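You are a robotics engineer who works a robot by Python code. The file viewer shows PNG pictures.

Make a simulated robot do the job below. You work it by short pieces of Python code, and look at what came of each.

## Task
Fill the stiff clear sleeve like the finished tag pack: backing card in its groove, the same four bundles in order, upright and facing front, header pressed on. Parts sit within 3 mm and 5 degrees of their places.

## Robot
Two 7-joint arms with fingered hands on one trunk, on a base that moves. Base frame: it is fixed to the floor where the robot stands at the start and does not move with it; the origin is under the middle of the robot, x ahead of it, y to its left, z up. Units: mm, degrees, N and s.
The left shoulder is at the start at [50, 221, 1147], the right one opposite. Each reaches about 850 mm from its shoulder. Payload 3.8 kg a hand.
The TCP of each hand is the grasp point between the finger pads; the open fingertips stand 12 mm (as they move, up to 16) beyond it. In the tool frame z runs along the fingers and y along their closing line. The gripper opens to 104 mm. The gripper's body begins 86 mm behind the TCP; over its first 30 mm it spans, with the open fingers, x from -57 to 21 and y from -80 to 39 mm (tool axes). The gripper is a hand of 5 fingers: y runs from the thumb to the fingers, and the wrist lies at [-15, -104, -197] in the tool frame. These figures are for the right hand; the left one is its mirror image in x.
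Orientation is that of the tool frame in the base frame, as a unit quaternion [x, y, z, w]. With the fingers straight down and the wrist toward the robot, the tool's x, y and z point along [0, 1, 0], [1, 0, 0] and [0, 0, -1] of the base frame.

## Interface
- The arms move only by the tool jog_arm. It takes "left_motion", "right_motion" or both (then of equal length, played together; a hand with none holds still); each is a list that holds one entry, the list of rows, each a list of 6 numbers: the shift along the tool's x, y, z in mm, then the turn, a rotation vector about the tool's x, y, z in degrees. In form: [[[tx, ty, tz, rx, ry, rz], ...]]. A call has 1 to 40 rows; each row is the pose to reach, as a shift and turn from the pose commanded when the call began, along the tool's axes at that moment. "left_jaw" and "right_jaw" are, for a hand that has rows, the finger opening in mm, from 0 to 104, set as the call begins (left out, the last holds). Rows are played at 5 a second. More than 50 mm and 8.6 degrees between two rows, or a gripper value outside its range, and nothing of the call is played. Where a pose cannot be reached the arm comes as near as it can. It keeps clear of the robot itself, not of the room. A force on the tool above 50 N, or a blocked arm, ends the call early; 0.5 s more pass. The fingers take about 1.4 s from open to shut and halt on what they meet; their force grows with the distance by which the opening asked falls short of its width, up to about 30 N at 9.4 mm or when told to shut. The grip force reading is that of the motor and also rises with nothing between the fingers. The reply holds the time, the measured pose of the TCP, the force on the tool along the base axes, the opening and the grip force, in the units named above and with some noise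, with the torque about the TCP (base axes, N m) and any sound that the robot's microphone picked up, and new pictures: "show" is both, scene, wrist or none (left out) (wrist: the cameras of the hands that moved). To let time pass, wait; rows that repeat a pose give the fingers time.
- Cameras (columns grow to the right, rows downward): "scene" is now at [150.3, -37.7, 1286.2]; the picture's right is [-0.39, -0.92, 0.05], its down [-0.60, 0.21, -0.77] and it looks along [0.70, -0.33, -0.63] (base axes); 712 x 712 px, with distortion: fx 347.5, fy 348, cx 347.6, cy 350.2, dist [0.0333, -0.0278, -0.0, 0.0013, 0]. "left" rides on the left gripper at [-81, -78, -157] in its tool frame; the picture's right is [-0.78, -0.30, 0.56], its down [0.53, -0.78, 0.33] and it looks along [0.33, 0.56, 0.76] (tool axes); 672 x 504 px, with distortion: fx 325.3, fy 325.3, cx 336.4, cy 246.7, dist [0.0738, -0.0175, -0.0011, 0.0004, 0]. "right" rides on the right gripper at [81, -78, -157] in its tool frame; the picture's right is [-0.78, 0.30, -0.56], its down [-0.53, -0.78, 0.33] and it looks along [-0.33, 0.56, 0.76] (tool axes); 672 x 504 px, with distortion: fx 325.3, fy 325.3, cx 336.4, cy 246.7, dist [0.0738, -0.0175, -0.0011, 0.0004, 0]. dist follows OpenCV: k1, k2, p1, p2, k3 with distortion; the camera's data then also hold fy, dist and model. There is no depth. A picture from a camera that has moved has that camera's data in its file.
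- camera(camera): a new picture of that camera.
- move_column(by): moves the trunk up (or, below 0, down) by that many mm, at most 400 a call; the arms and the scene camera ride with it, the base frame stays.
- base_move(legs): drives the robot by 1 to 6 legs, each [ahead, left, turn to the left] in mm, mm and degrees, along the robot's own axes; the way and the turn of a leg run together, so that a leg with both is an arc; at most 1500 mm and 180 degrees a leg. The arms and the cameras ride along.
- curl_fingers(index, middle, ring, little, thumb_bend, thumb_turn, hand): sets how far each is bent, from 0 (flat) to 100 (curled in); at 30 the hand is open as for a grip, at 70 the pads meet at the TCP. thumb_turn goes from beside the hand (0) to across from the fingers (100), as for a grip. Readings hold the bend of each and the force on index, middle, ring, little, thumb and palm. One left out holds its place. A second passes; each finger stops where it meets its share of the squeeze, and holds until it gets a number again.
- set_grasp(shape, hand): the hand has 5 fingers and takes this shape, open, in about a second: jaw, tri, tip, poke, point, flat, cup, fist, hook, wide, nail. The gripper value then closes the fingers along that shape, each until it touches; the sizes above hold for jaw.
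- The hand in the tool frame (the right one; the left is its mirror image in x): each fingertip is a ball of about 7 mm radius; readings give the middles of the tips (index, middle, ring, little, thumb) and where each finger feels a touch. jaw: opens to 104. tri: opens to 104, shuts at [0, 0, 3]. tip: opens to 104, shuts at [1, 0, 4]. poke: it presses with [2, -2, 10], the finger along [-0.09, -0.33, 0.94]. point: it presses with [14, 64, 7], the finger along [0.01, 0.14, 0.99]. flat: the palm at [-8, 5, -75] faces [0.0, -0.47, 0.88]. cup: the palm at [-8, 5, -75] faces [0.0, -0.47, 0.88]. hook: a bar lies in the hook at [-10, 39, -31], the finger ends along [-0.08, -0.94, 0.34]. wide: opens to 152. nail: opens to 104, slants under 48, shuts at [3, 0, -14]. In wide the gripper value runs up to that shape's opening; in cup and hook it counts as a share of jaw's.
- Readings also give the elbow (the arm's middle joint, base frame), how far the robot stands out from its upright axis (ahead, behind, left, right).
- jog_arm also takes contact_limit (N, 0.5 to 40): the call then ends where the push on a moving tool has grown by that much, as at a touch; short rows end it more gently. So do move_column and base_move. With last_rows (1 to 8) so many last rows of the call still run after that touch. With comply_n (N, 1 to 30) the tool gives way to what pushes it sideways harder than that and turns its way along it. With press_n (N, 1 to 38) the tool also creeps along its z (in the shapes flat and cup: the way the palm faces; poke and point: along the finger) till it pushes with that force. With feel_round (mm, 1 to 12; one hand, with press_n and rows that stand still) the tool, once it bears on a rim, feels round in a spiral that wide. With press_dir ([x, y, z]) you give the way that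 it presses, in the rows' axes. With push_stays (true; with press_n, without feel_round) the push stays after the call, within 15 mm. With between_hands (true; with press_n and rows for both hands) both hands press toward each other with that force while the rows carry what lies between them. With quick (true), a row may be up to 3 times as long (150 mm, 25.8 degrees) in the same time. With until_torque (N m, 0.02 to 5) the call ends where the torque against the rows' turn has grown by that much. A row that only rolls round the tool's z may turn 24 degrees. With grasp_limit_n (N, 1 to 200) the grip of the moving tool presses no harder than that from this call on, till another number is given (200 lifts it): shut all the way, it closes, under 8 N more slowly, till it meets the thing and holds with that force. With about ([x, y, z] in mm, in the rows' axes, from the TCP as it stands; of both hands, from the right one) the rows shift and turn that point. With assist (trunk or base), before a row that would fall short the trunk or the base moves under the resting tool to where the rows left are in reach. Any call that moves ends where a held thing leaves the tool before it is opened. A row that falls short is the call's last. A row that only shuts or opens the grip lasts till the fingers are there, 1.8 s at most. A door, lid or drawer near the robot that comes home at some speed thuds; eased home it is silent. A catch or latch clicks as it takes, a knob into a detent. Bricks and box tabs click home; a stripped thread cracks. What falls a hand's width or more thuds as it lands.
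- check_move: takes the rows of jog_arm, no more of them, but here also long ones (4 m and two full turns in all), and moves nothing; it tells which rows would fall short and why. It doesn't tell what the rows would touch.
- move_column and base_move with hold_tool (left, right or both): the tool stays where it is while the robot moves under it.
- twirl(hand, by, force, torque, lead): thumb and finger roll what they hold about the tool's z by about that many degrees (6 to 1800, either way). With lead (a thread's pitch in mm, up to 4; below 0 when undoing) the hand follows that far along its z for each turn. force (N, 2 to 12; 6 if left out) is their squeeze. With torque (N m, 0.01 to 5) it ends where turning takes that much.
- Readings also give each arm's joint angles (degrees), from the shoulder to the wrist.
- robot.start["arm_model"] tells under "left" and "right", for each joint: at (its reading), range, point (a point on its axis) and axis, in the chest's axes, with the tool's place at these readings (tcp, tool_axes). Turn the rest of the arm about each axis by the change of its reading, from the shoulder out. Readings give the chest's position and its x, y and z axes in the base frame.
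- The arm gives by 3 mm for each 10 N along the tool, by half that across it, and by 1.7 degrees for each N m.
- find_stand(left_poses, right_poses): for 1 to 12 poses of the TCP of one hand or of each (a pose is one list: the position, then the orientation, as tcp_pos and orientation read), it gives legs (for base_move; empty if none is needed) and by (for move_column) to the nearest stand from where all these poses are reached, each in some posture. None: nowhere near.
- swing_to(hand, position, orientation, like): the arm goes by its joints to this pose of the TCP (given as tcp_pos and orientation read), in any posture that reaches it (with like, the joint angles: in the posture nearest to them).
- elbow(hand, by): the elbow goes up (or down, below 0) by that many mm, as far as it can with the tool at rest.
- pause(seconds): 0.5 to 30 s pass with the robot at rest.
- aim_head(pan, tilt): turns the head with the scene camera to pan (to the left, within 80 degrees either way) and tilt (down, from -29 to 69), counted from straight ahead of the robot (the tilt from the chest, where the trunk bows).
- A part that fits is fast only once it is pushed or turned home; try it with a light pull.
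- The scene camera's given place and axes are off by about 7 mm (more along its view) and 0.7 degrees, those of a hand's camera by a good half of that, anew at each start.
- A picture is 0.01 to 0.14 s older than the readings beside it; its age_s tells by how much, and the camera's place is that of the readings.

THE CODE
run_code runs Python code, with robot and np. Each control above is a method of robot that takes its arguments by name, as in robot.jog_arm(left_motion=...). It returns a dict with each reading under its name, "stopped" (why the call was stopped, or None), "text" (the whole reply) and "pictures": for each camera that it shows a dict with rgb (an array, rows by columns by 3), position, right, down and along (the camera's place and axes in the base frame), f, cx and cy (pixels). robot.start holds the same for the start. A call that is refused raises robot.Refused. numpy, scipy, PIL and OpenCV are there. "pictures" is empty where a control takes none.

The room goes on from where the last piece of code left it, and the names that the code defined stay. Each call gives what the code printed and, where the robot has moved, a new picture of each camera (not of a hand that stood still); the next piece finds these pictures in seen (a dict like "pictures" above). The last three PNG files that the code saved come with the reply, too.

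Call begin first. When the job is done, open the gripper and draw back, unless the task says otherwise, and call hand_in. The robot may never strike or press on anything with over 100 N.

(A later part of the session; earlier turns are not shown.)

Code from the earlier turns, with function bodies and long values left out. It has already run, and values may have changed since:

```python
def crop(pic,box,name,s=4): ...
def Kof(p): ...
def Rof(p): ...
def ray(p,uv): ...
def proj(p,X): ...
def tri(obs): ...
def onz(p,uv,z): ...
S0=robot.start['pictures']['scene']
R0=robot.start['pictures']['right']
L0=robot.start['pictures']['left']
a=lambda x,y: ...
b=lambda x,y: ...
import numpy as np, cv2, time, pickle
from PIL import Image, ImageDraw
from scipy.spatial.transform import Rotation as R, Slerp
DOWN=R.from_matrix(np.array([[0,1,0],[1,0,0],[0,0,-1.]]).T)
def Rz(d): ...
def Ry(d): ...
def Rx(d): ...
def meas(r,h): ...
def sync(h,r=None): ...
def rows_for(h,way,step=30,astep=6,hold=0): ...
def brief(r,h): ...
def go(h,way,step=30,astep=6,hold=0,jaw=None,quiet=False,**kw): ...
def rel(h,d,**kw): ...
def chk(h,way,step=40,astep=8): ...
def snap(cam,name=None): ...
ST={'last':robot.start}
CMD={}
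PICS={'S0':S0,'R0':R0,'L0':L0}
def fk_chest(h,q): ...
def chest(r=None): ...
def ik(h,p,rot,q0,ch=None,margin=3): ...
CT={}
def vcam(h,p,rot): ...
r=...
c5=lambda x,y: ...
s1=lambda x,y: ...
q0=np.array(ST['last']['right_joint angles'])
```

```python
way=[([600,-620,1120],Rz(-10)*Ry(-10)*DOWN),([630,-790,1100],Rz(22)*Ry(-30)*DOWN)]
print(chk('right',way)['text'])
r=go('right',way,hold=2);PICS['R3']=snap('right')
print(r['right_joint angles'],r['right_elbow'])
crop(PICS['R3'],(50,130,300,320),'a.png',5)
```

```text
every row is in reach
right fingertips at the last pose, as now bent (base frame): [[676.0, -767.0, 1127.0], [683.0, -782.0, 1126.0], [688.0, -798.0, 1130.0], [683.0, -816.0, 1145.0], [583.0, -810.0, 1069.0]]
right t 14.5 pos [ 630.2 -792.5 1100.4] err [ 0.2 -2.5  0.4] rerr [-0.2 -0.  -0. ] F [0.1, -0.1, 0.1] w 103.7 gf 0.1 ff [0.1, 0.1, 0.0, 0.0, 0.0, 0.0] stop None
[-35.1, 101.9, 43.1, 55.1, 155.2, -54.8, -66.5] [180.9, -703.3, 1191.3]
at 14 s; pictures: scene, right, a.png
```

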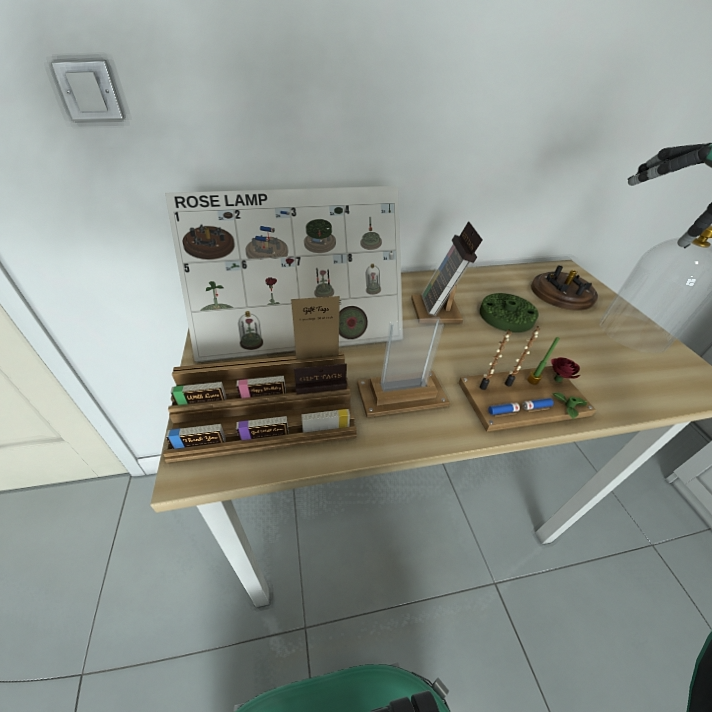

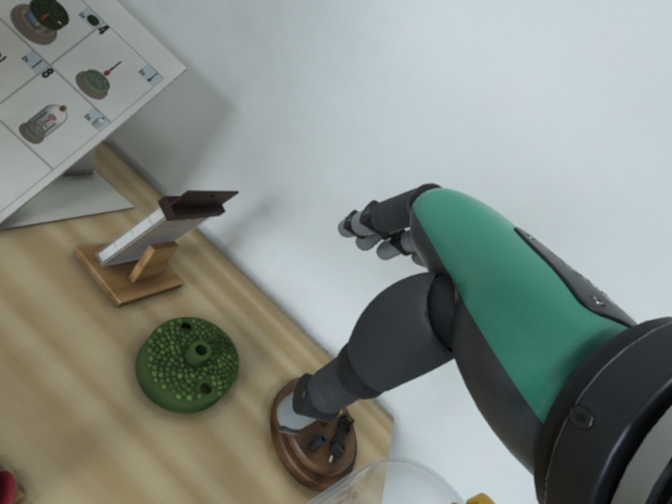

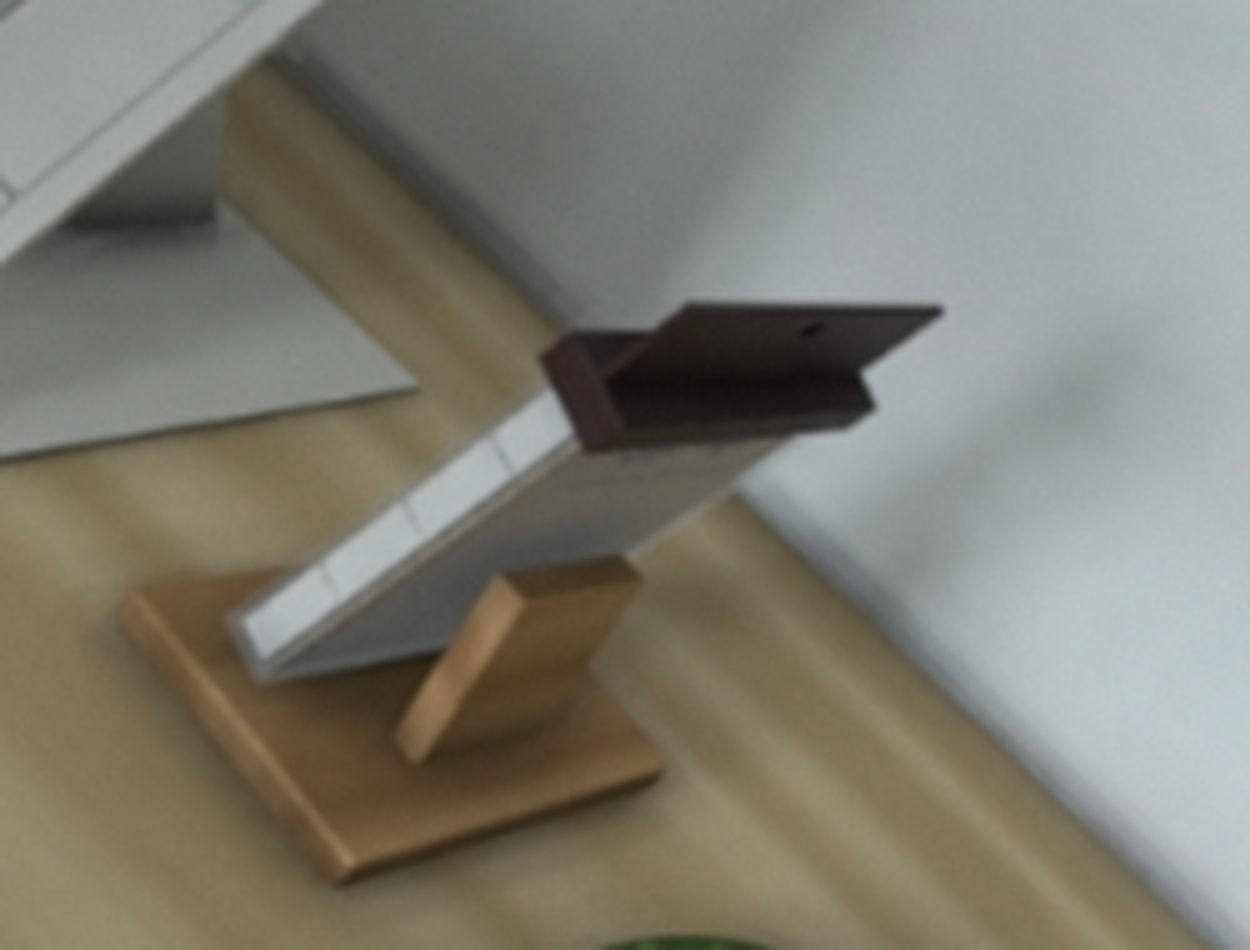

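```python
def avg(cam,n=4,name=None):
    ps=[snap(cam) for i in range(n)];p=dict(ps[-1]);p['rgb']=np.mean([x['rgb'].astype(float) for x in ps],0).round().astype(np.uint8)
    if name:PICS[name]=p
    return p
def tcp_from(h,pic):
    M=Rof(pic)@CT[h][1].T;rot=R.from_matrix(M);return pic['position']-rot.apply(CT[h][0]),rot
q0=np.array(ST['last']['right_joint angles'])
for p,rot in [([720,-790,1070],Rz(22)*Ry(-35)*DOWN),([740,-790,1070],Rz(25)*Ry(-40)*DOWN),([760,-780,1060],Rz(25)*Ry(-45)*DOWN),([760,-780,1060],Rz(30)*Ry(-35)*DOWN),([760,-780,1070],Rz(20)*Ry(-45)*Rx(15)*DOWN)]:
    c=vcam('right',p,rot);q,e=ik('right',p,rot,q0);cc,A=chest();pts=fk_chest('right',q)[2]@A.T+cc
    print(p,c['position'],proj(c,[[810,-610,995],[800,-560,830]]).ravel(),q,round(e,1),pts[3],pts[5],pts[6])
```

```text
[720, -790, 1070] [ 544.4 -772.6 1152.6] [160.1 190.4  37.8 281.6] [-63.  113.3  65.1  42.3 161.  -47.3 -71. ] 24.8 [ 247.4 -679.  1180.1] [ 528.5 -850.2 1188.3] [ 577.6 -835.2 1168.7]
[740, -790, 1070] [ 557.7 -784.6 1138.6] [144.7 206.6   8.8 308. ] [-63.  113.4  65.8  44.3 161.  -44.  -71.6] 47.3 [ 247.7 -678.8 1180.6] [ 535.  -839.5 1189.3] [ 584.9 -825.2 1171.3]
[760, -780, 1060] [ 572.9 -776.9 1114.2] [130.9 216.7 -32.1 337.6] [-63.  112.9  65.1  49.2 161.  -36.9 -70.4] 64.0 [ 245.7 -680.  1179.5] [ 544.4 -818.6 1180.3] [ 595.2 -806.3 1163.5]
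[760, -780, 1060] [ 583.7 -787.2 1142.6] [167.5 196.8  44.4 289.6] [-63.  118.5  62.6  39.9 161.  -46.9 -72.1] 58.5 [ 268.7 -665.8 1186.2] [ 556.3 -825.9 1193.9] [ 604.4 -810.5 1172.3]
[760, -780, 1070] [ 578.2 -805.3 1135.4] [148.9 262.1  36.6 388.8] [-63.  114.   66.6  45.3 161.  -43.4 -62.4] 80.7 [ 250.6 -677.1 1181.9] [ 542.4 -829.1 1193.2] [ 592.3 -813.8 1175.9]
at 14 s; pictures: none, as the robot has not moved
```

```python
P=avg('right',12,'R3')
c=lambda x,y:(50+(x+.5)/5-.5,130+(y+.5)/5-.5)
srcp=np.float32([c(800,432),c(583,452),c(268,682),c(490,645)])
dst=np.float32([(50,50),(450,50),(450,750),(50,750)])
H=cv2.getPerspectiveTransform(srcp,dst)
w=cv2.warpPerspective(P['rgb'],H,(500,800),flags=cv2.INTER_CUBIC).astype(float)
w=np.clip((w-50)*3,0,255).astype(np.uint8)
Image.fromarray(w).save('a.png')
```

```text
at 14 s; pictures: a.png
```

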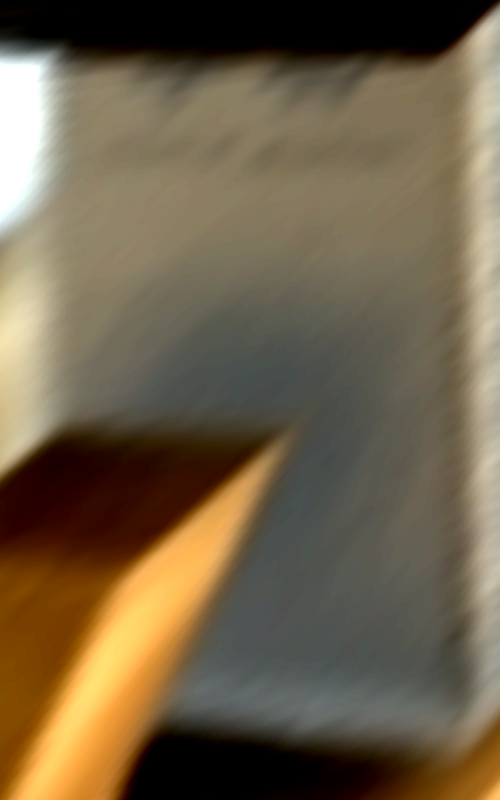

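```python
CS={'left':[],'right':[]}
def logct(h,n=3):
    pic=snap(h)
    for i in range(n):
        r=robot.pause(seconds=0.5);p,q=meas(r,h);ST['last']=r
        CS[h].append((q.inv().apply(pic['position']-p),q.inv().as_matrix()@Rof(pic)))
way=[([600,-620,1130],Rz(0)*Ry(-10)*DOWN),([660,-490,1060],DOWN)]
r=go('right',way,hold=2);avg('right',4,'R4');logct('right',4)
crop(PICS['R4'],(0,290,220,490),'a.png',5)
r=go('right',([660,-490,1010],DOWN),hold=2);avg('right',4,'R5');logct('right',4)
crop(PICS['R5'],(0,280,240,500),'b.png',5)
print(np.array([c[0] for c in CS['right']]))
```

```text
right t 18.2 pos [ 661.3 -490.7 1058.2] err [ 1.3 -0.7 -1.8] rerr [ 0.   0.  -0.3] F [-0.3, 0.3, 0.2] w 103.7 gf 0.1 ff [0.0, 0.1, 0.0, 0.1, 0.0, 0.0] stop None
right t 21.2 pos [ 659.5 -491.  1008.5] err [-0.5 -1.  -1.5] rerr [-0.2  0.  -0.3] F [-0.1, 0.7, -0.3] w 103.7 gf 0.0 ff [0.0, 0.0, 0.0, 0.0, 0.0, 0.0] stop None
[[  81.4  -78.  -156.5]
 [  81.3  -78.  -156.6]
 [  81.3  -78.  -156.6]
 [  81.4  -78.  -156.6]
 [  80.4  -77.6 -157.4]
 [  80.4  -77.6 -157.4]
 [  80.4  -77.6 -157.4]
 [  80.4  -77.6 -157.4]]
at 23 s; pictures: scene, right, a.png, b.png
```

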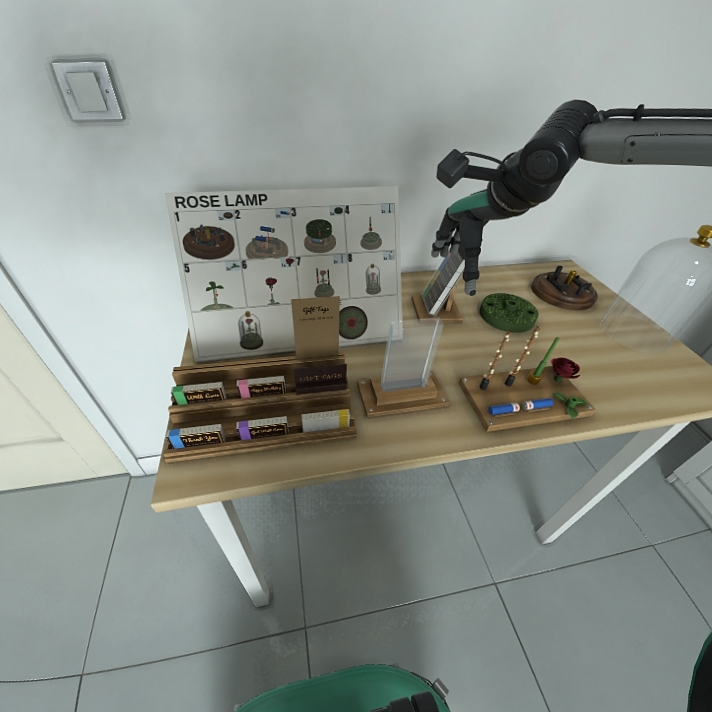

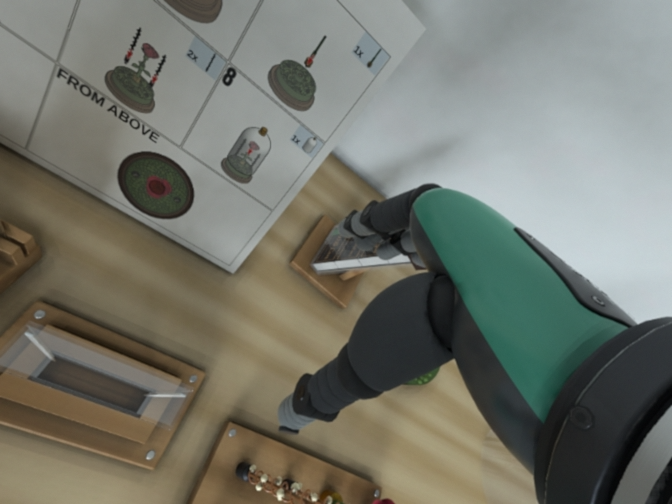

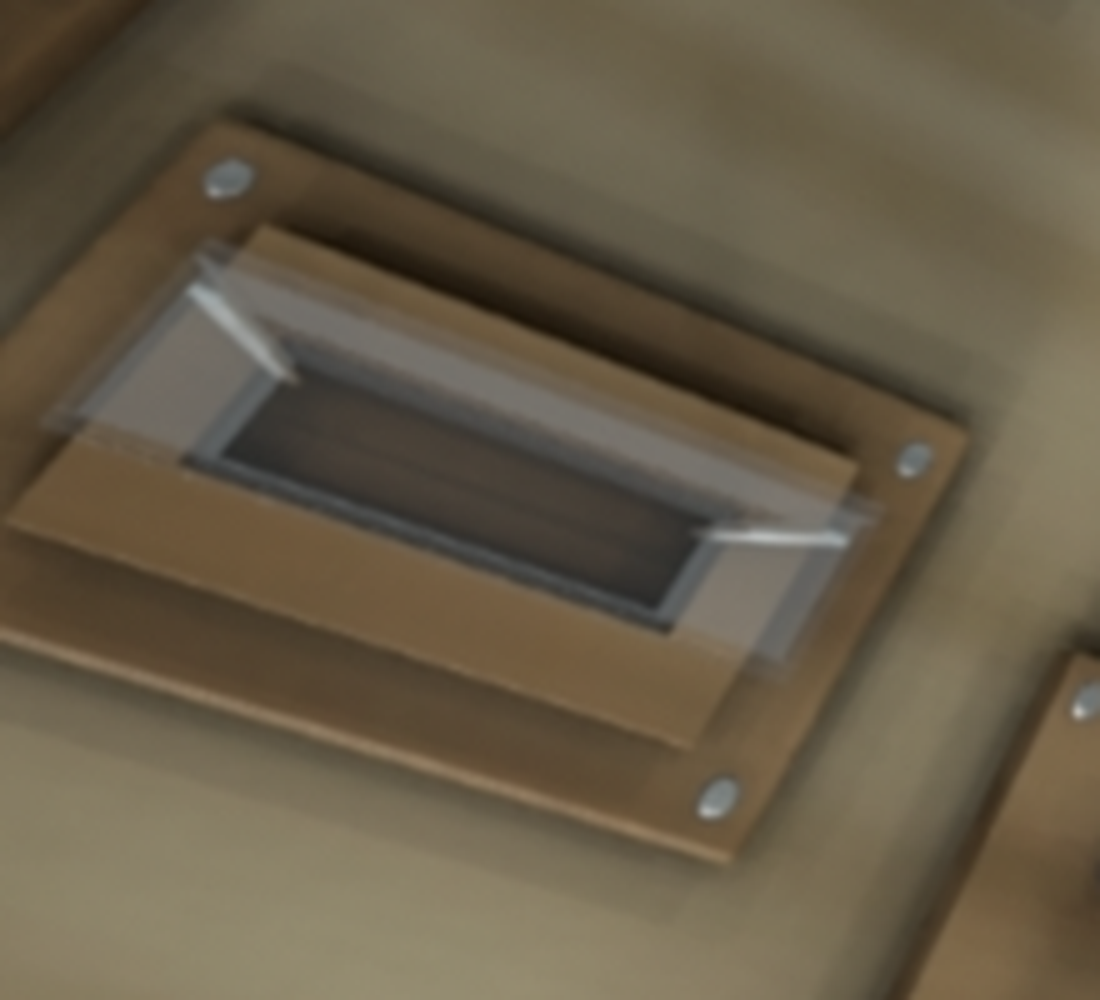

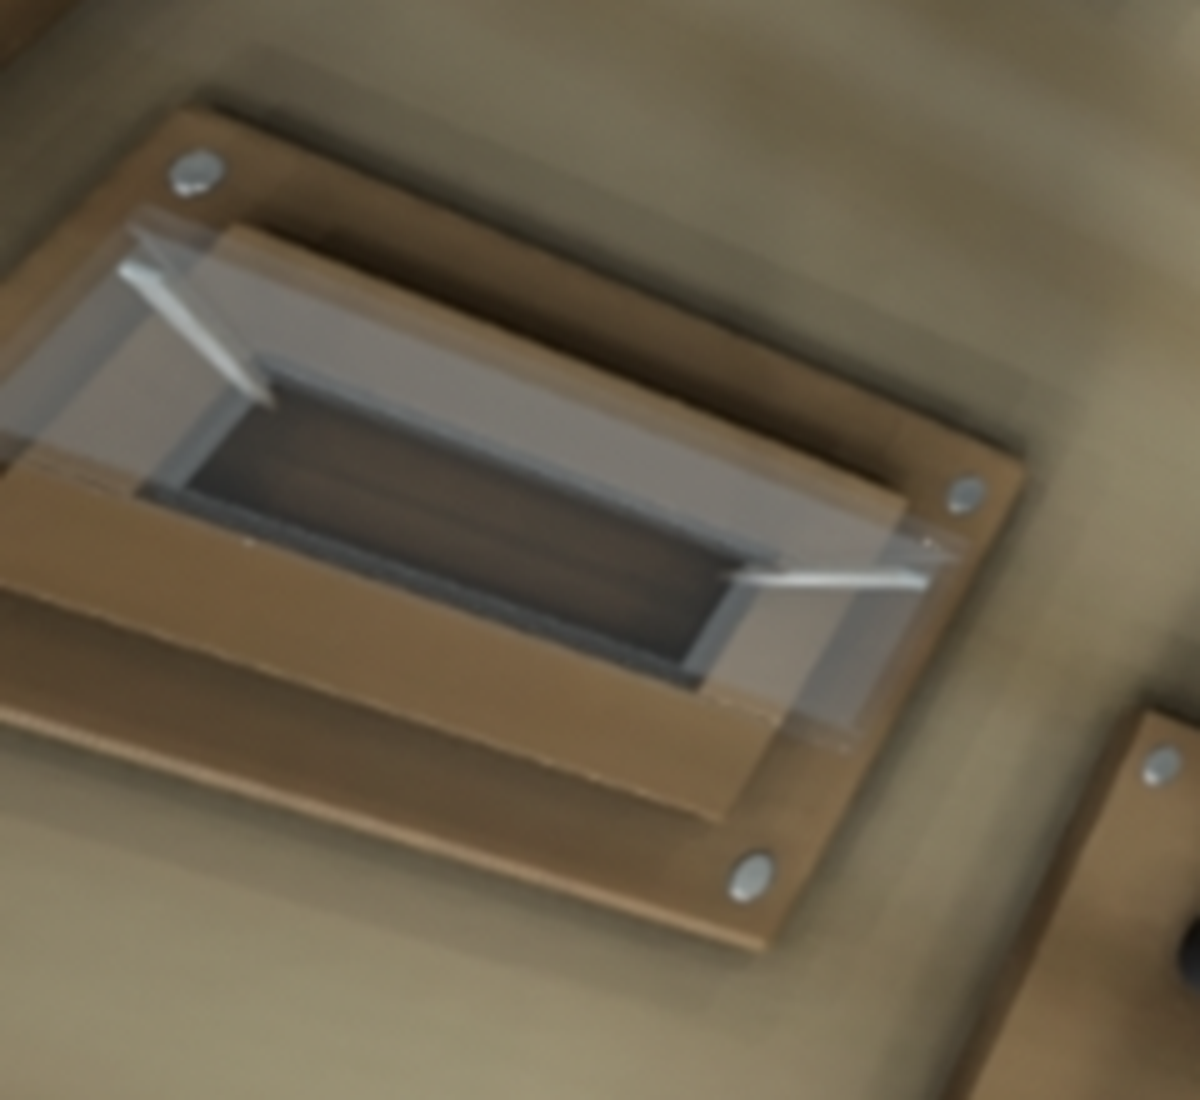

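```python
Rm=R.from_matrix(np.array([c[1] for c in CS['right']]+[CT['right'][1]]*4)).mean().as_matrix()
print(np.round(Rm*1000,1))
Mx=np.diag([-1,1,1.])
RmL=Mx@Rm@Mx
CT['right']=(np.array([81.,-78,-157]),Rm);CT['left']=(np.array([-81.,-78,-157]),RmL)
def tryposes(h,L,T):
    q0=np.array(ST['last'][h+'_joint angles']);cc,A=chest()
    for p,rot in L:
        c=vcam(h,p,rot);q,e=ik(h,p,rot,q0);pts=fk_chest(h,q)[2]@A.T+cc
        print(p,'cam',c['position'],'uv',proj(c,T).ravel().round(),'q',q.round(),round(e,1),'elb',pts[3].round());q0=q
T=[[582,-410,960],[582,-410,825],[646,-270,950]]
tryposes('right',[([680,-400,1070],Rz(-45)*DOWN),([680,-370,1070],Rz(-70)*DOWN),([680,-370,1070],Rz(-90)*DOWN),([690,-370,1070],Rz(-60)*Ry(10)*DOWN),([560,-480,1010],DOWN),([540,-470,1010],Rz(25)*DOWN),([520,-470,960],Ry(-30)*DOWN)],T)
```

```text
[[-775.7 -535.4 -334.1]
 [ 297.  -776.8  555.3]
 [-556.8  331.5  761.6]]
[680, -400, 1070] cam [ 682.1 -287.6 1227. ] uv [309. 449. 248. 433.  62. 473.] q [-63. 144.  83.  85.  68. -96.  90.] 6.7 elb [ 353. -570. 1225.]
[680, -370, 1070] cam [ 729.4 -269.  1227. ] uv [358. 378. 293. 381. 182. 484.] q [ -63.  144.   84.   88.   71. -102.  115.] 51.4 elb [ 353. -570. 1226.]
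[680, -370, 1070] cam [ 761. -292. 1227.] uv [362. 339. 298. 351. 235. 489.] q [ -63.  144.   84.   86.   77. -107.  131.] 74.0 elb [ 353. -570. 1226.]
[690, -370, 1070] cam [ 735.4 -286.6 1238.2] uv [362. 386. 304. 368. 180. 442.] q [-63. 144.  84.  82.  77. -96. 102.] 39.5 elb [ 352. -570. 1226.]
[560, -480, 1010] cam [ 482. -399. 1167.] uv [220. 242. 179. 290.  59.  46.] q [-63. 103.  80. 121.  72. -69.  48.] 0.0 elb [ 200. -700. 1172.]
[540, -470, 1010] cam [ 435.1 -429.6 1167. ] uv [286. 224. 231. 272. 236.  64.] q [-63.  98.  81. 120.  88. -61.  15.] 0.0 elb [ 178. -706. 1164.]
[520, -470, 960] cam [ 374. -389. 1057.] uv [264. 205. 174. 322.  97.  59.] q [-63.  83.  57. 141.  16. -44.  75.] 24.4 elb [ 108. -714. 1128.]
at 23 s; pictures: none, as the robot has not moved
```

```python
r=go('right',[([660,-490,1060],DOWN),([700,-410,1075],Rz(-38)*DOWN)],hold=2);avg('right',4,'R6')
crop(PICS['R6'],(0,300,400,504),'a.png',3)
r=go('right',[([560,-480,1060],DOWN),([560,-480,1010],DOWN)],hold=2);avg('right',4,'R7')
crop(PICS['R7'],(90,160,320,360),'b.png',5)
r=go('right',[([530,-470,1010],Rz(28)*DOWN)],hold=2);avg('right',4,'R8')
crop(PICS['R8'],(120,130,380,340),'c.png',5)
print(r['right_joint angles'],r['chest position'])
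```

```text
right t 25.8 pos [ 699.9 -412.4 1074.5] err [-0.1 -2.4 -0.5] rerr [ 0.   0.  -0.5] F [0.1, 0.5, 1.1] w 103.7 gf 0.0 ff [0.1, 0.0, 0.0, 0.0, 0.0, 0.0] stop None
right t 28.3 pos [ 558.6 -482.1 1010.5] err [-1.4 -2.1  0.5] rerr [-0.2 -0.1 -0.2] F [-0.3, -0.1, -0.1] w 103.7 gf 0.0 ff [0.1, 0.0, 0.0, 0.0, 0.1, 0.0] stop None
right t 29.7 pos [ 529.9 -470.2 1011.9] err [-0.1 -0.2  1.9] rerr [-0.1  0.1 -0.1] F [-0.4, 0.3, -0.6] w 103.7 gf 0.1 ff [0.0, 0.1, 0.1, 0.1, 0.0, 0.0] stop None
[-44.5, 96.9, 61.6, 121.5, 91.6, -59.0, 11.1] [74.8, -200.3, 1154.0]
at 30 s; pictures: scene, right, a.png, b.png, c.png
```

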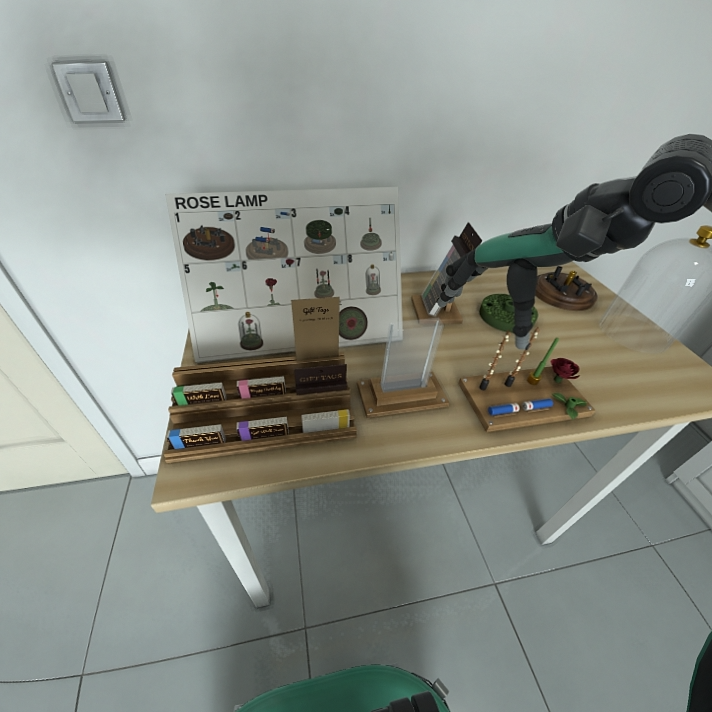

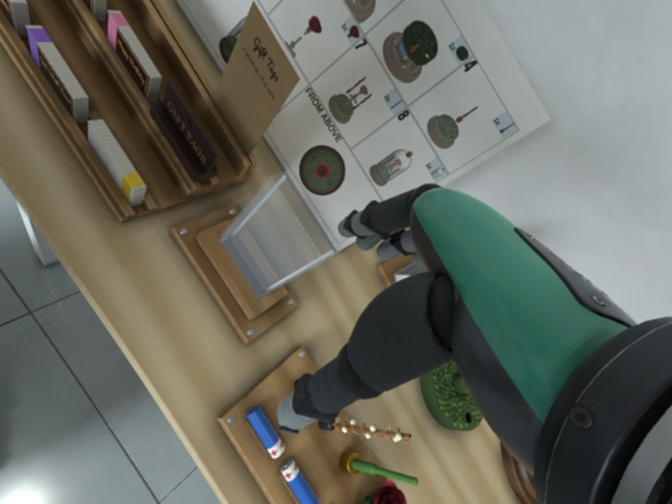

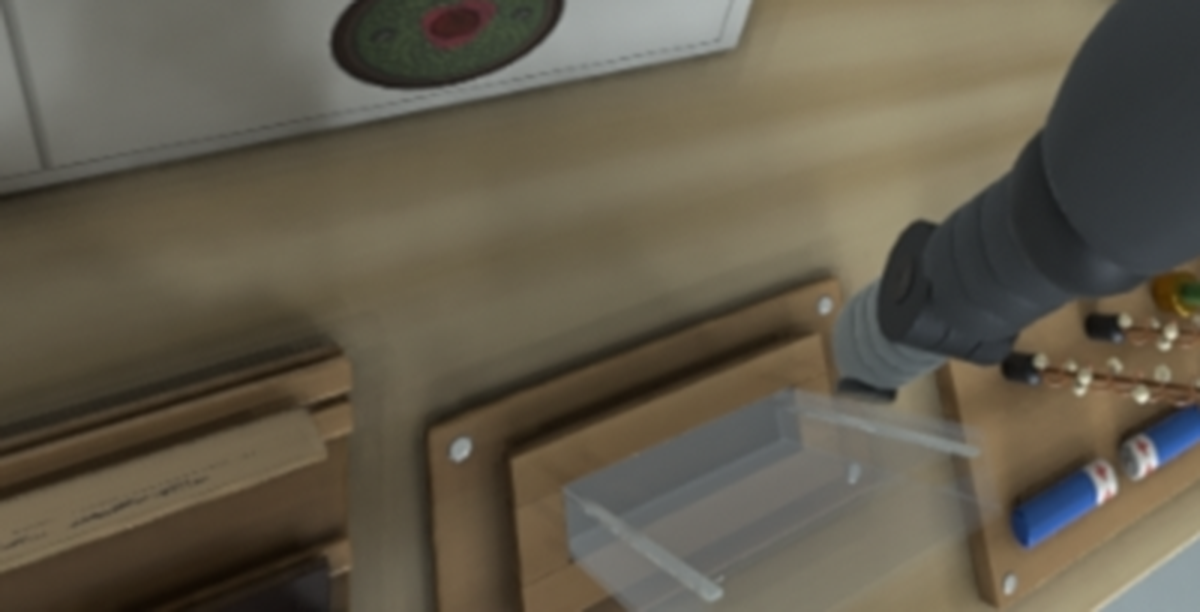

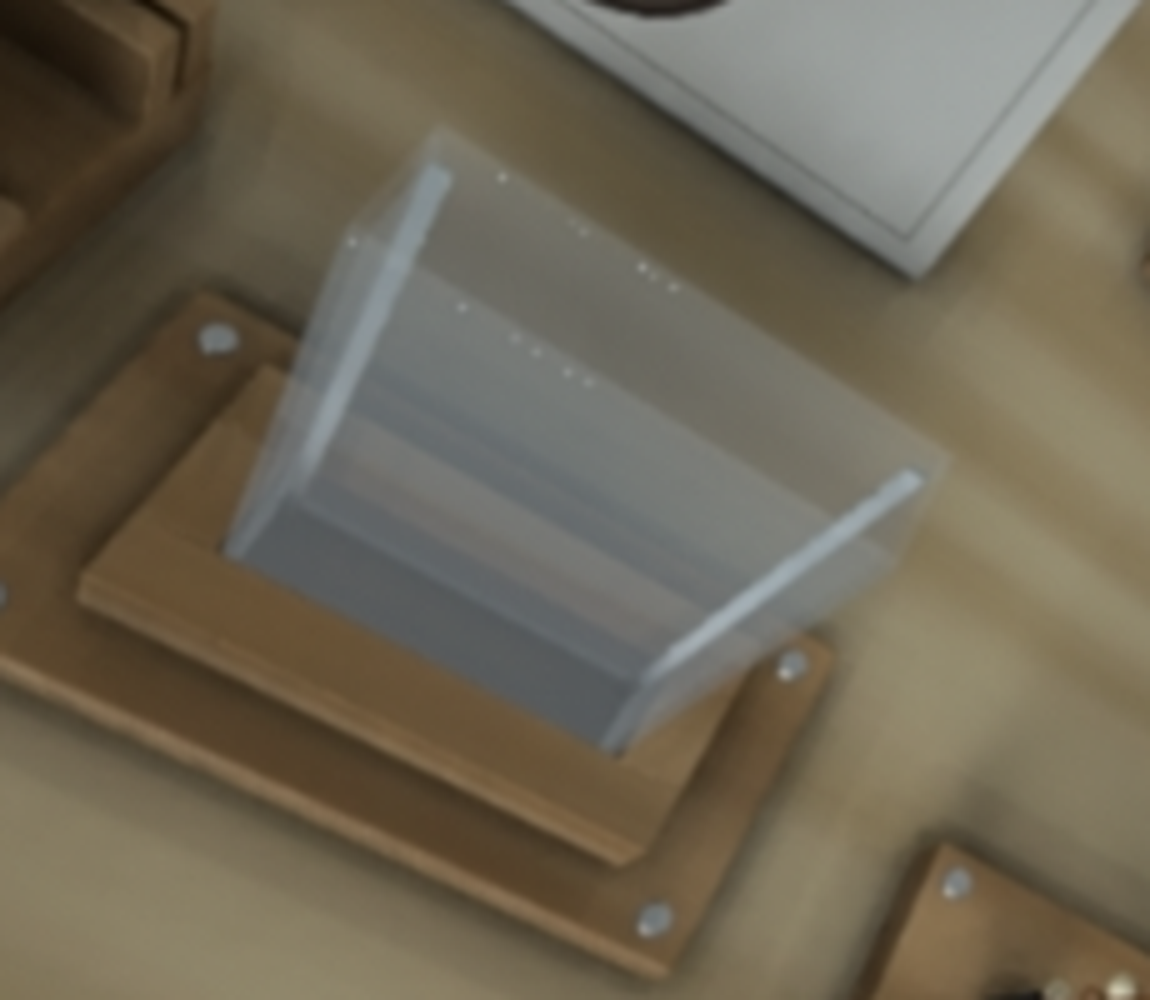

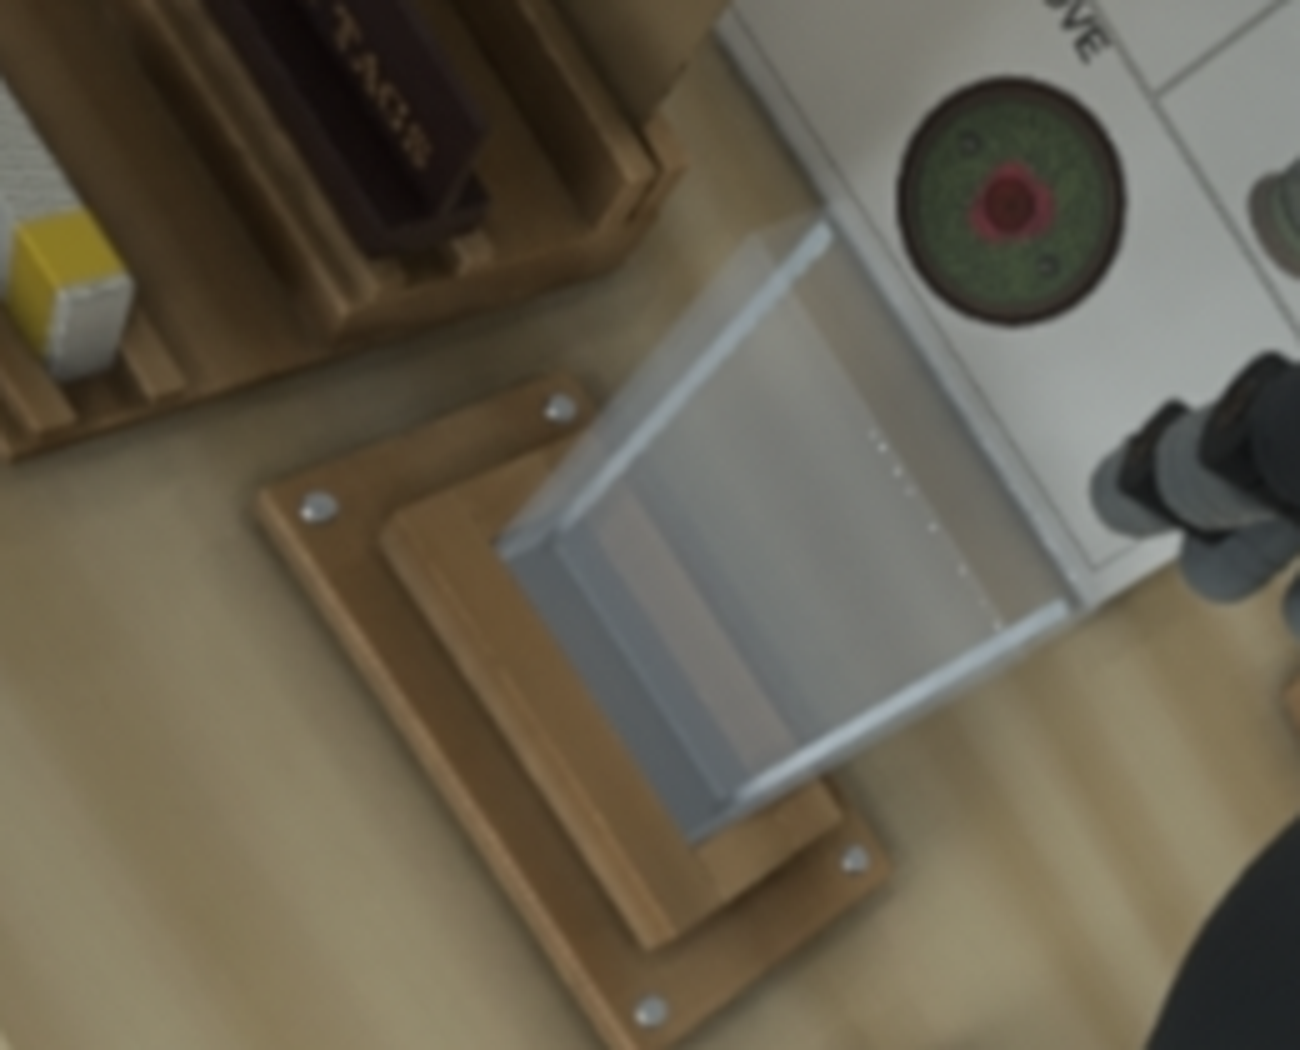

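```python
r=go('left',([500,160,1150],DOWN),quiet=True)
r=go('right',[([530,-470,1050],Rz(15)*DOWN),([520,-320,1020],DOWN)],hold=2);avg('right',4,'R9')
r=go('right',[([520,-180,980],DOWN)],hold=2);avg('right',4,'R10')
r=go('right',[([560,-180,1040],DOWN),([640,-180,1040],DOWN)],hold=2);avg('right',4,'R11')
r=go('right',[([600,-260,1060],Rz(20)*DOWN),([560,-260,1020],Rz(55)*DOWN)],hold=2);avg('right',4,'R12')
print(r['right_joint angles'],r['chest position'])
for n,f in zip(('R9','R10','R11'),'abc'): crop(PICS[n],(0,0,450,504),f+'.png',2)
```

```text
right t 33.9 pos [ 520.9 -321.6 1022. ] err [ 0.9 -1.6  2. ] rerr [0.  0.2 0. ] F [0.4, 0.6, -0.4] w 103.7 gf 0.1 ff [0.0, 0.1, 0.1, 0.1, 0.1, 0.1] stop None
right t 35.9 pos [ 520.1 -220.7  989.6] err [  0.1 -40.7   9.6] rerr [0. 0. 0.] F [0.3, -0.7, 1.0] w 103.7 gf 0.2 ff [0.0, 0.0, 0.1, 0.0, 0.0, 0.1] stop None
right t 36.9 pos [ 540.5 -221.1 1020.8] err [-99.5 -41.1 -19.2] rerr [0.4 0.1 0.2] F [-0.3, 0.4, -0.6] w 103.7 gf 0.1 ff [0.1, 0.0, 0.1, 0.0, 0.1, 0.1] stop None
right t 39.5 pos [ 461.5 -300.8  999.3] err [-98.5 -40.8 -20.7] rerr [-0.  -0.1 -0. ] F [-0.1, -0.1, -0.3] w 103.7 gf 0.0 ff [0.0, 0.0, 0.0, 0.0, 0.0, 0.0] stop None
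[-46.7, 115.7, 62.6, 132.4, 97.1, -47.4, 11.4] [73.3, -200.2, 1154.5]
at 39 s; pictures: scene, right, left, a.png, b.png, c.png
```

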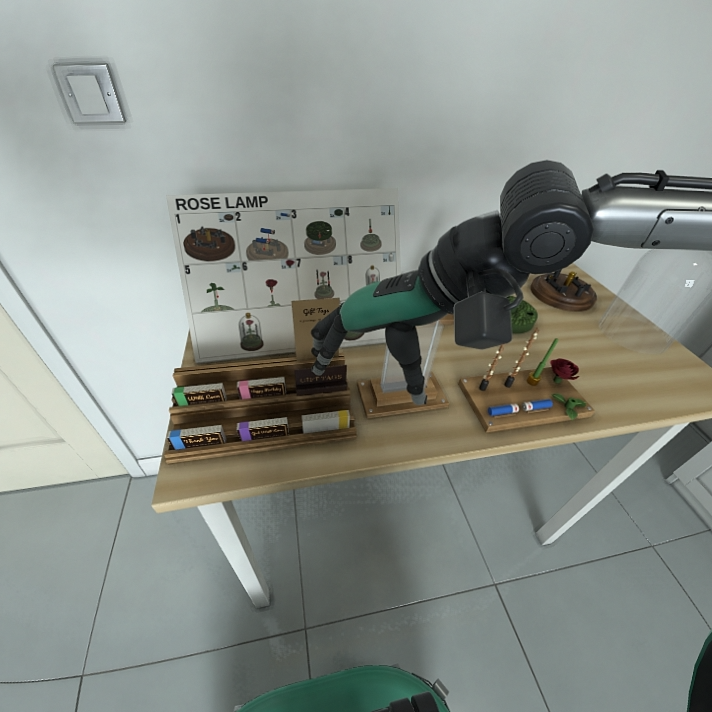

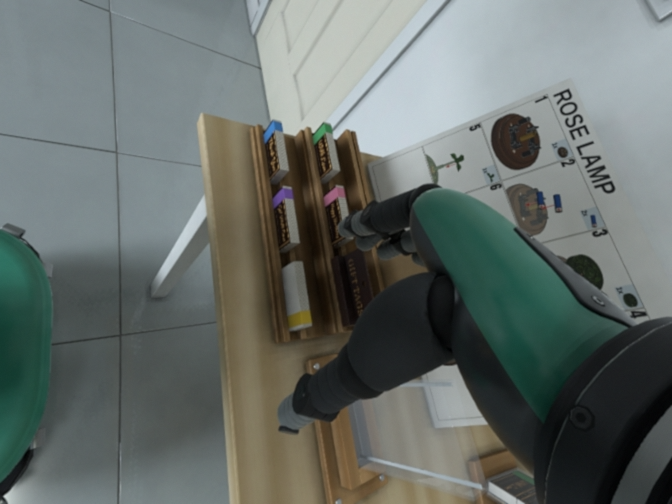

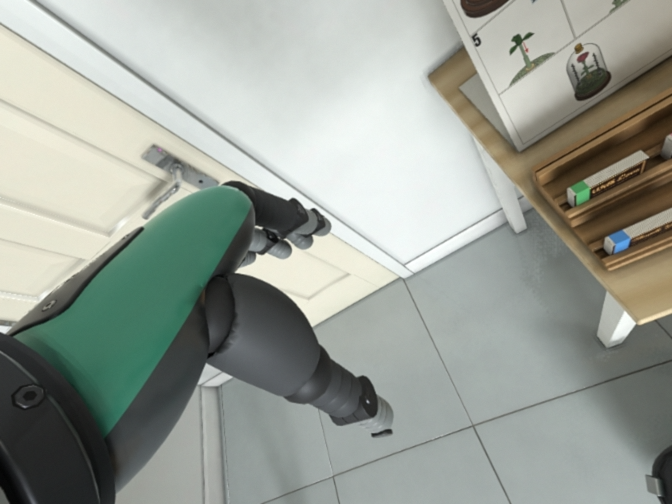

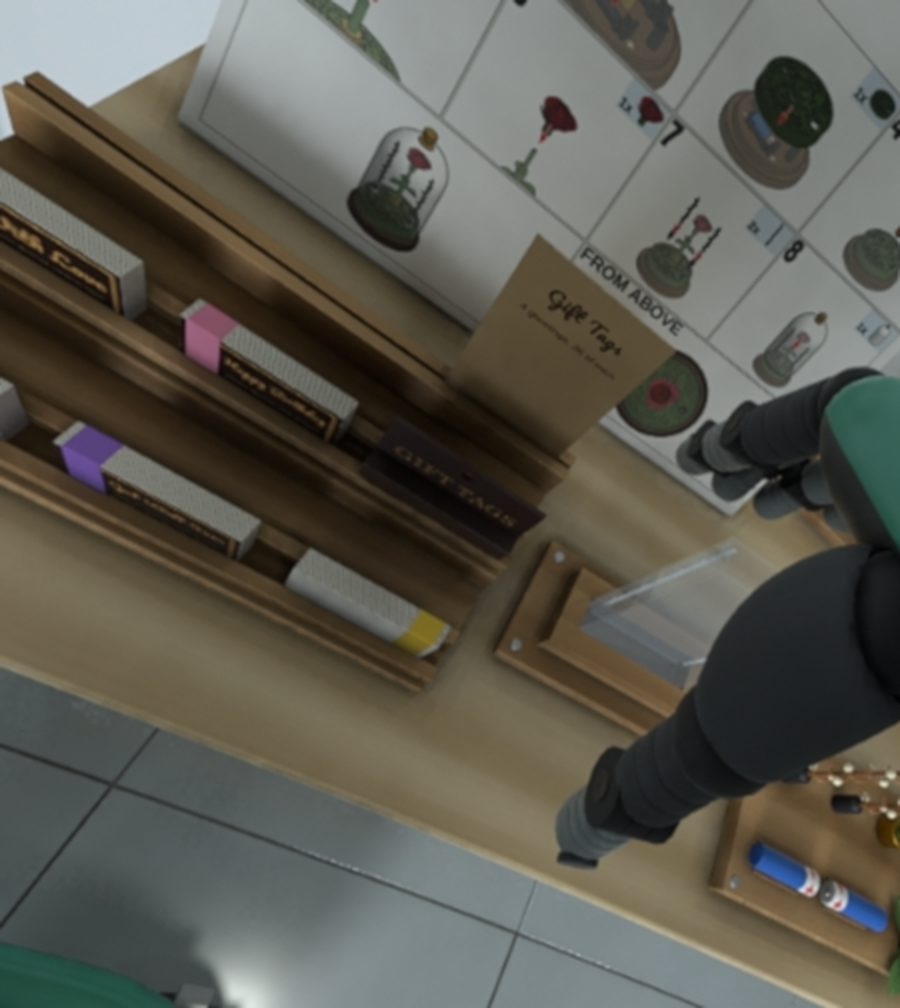

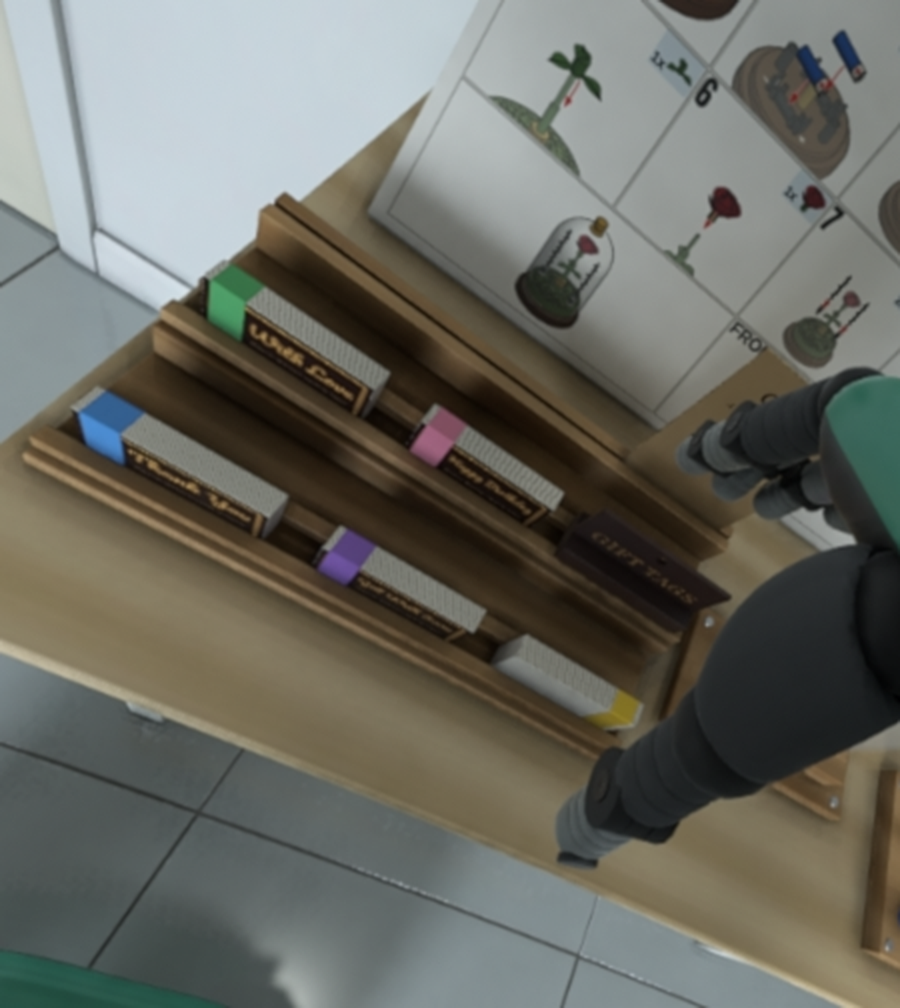

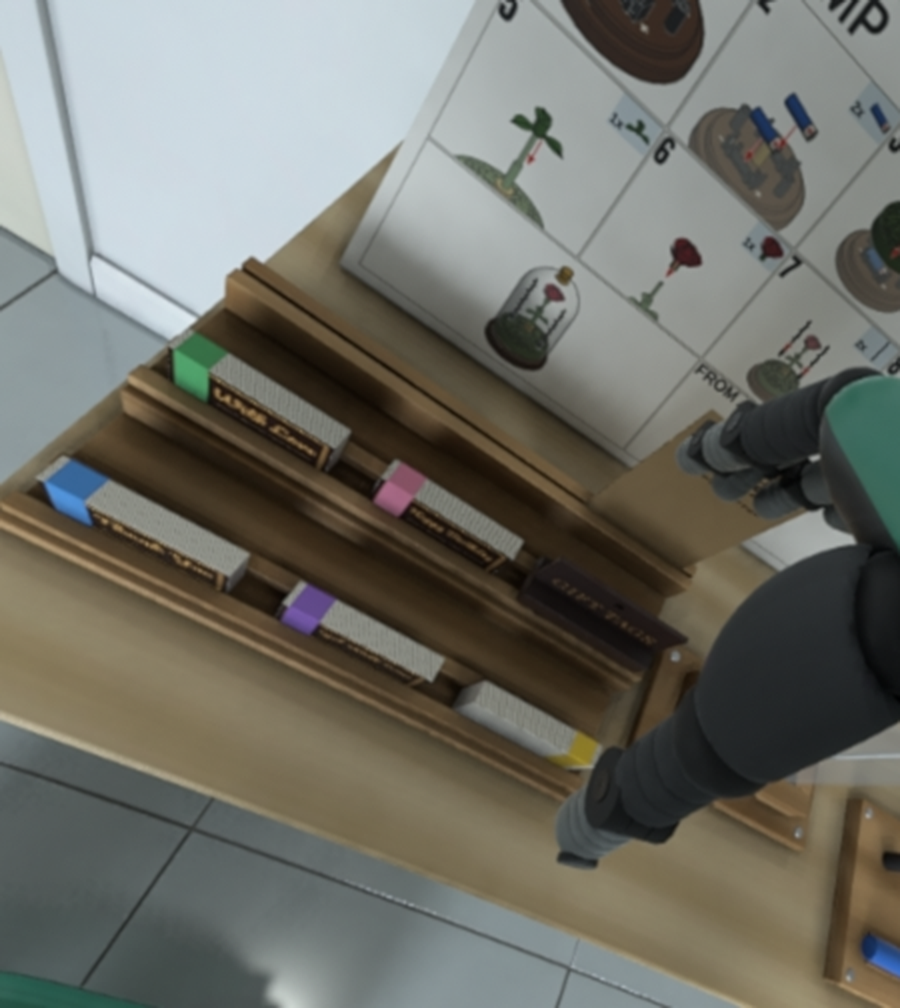

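```python
def extra(r):
    keys=set(r.keys());return [l for l in r['text'].split('\n') if l.split(':')[0] not in keys]
print(extra(ST['last']))
def true(h):
    return tcp_from(h,snap(h))
def go(h,way,step=30,astep=6,hold=0,jaw=None,quiet=False,check=True,tol=5,**kw):
    if isinstance(way,tuple): way=[way]
    rows,end=rows_for(h,way,step,astep,hold)
    assert len(rows)<=40,len(rows)
    a={h+'_motion':[rows]}
    if check:
        t=robot.check_move(**a)['text']
        if not t.startswith('every row is in reach'): raise RuntimeError(t)
    if jaw is not None: a[h+'_jaw']=float(jaw)
    r=robot.jog_arm(**a,**kw); ST['last']=r
    CMD[h]=end
    err=np.linalg.norm(meas(r,h)[0]-end[0])
    ex=extra(r)
    if not quiet or r['stopped'] or err>tol: brief(r,h)
    if ex: print('   ',ex)
    if r['stopped'] or err>tol:
        CMD[h]=true(h)
        if not r['stopped'] and not kw.get('press_n') and not kw.get('comply_n'): raise RuntimeError('fell short')
    return r
CMD['right']=true('right');CMD['left']=true('left')
print(CMD['right'][0],CMD['left'][0],ST['last']['right_tcp_pos'],ST['last']['left_tcp_pos'])
for tgt in [([520,-180,980],DOWN),([530,-60,860],DOWN),([595,-60,880],DOWN),([595,-170,880],DOWN),([646,-270,975],DOWN),([585,-410,1120],DOWN)]:
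    print(tgt[0],chk('right',[([520,-320,1020],DOWN),tgt])['text'].split('right fingertips')[0])
```

```text
[]
[ 460.5 -299.4  999.4] [ 499.3  159.7 1150.4] [461.5, -300.8, 999.3] [498.8, 160.9, 1150.7]
[520, -180, 980] right hand would fall short: row 11 (row 11: joint 1, 2 at its end (1 is at the shoulder); short by 38.0 mm and 0.0 degrees; another posture of the arm reaches the last pose; with assist the robot looks for a place from which the rows are in reach)

[530, -60, 860] right hand would fall short: row 11, 12, 13, 14, 15 (row 11: joint 1, 2 at its end (1 is at the shoulder); short by 36.0 mm and 0.0 degrees; another posture of the arm reaches the last pose; with assist the robot looks for a place from which the rows are in reach)

[595, -60, 880] right hand would fall short: row 11, 12, 13, 14, 15 (row 11: joint 1, 2 at its end (1 is at the shoulder); short by 40.0 mm and 0.0 degrees; another posture of the arm reaches the last pose; with assist the robot looks for a place from which the rows are in reach)

[595, -170, 880] right hand would fall short: row 11, 12, 13 (row 11: joint 1, 2 at its end (1 is at the shoulder); short by 20.0 mm and 0.0 degrees; another posture of the arm reaches the last pose; with assist the robot looks for a place from which the rows are in reach)

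[646, -270, 975] every row is in reach

[585, -410, 1120] every row is in reach
at 39 s; pictures: scene
```

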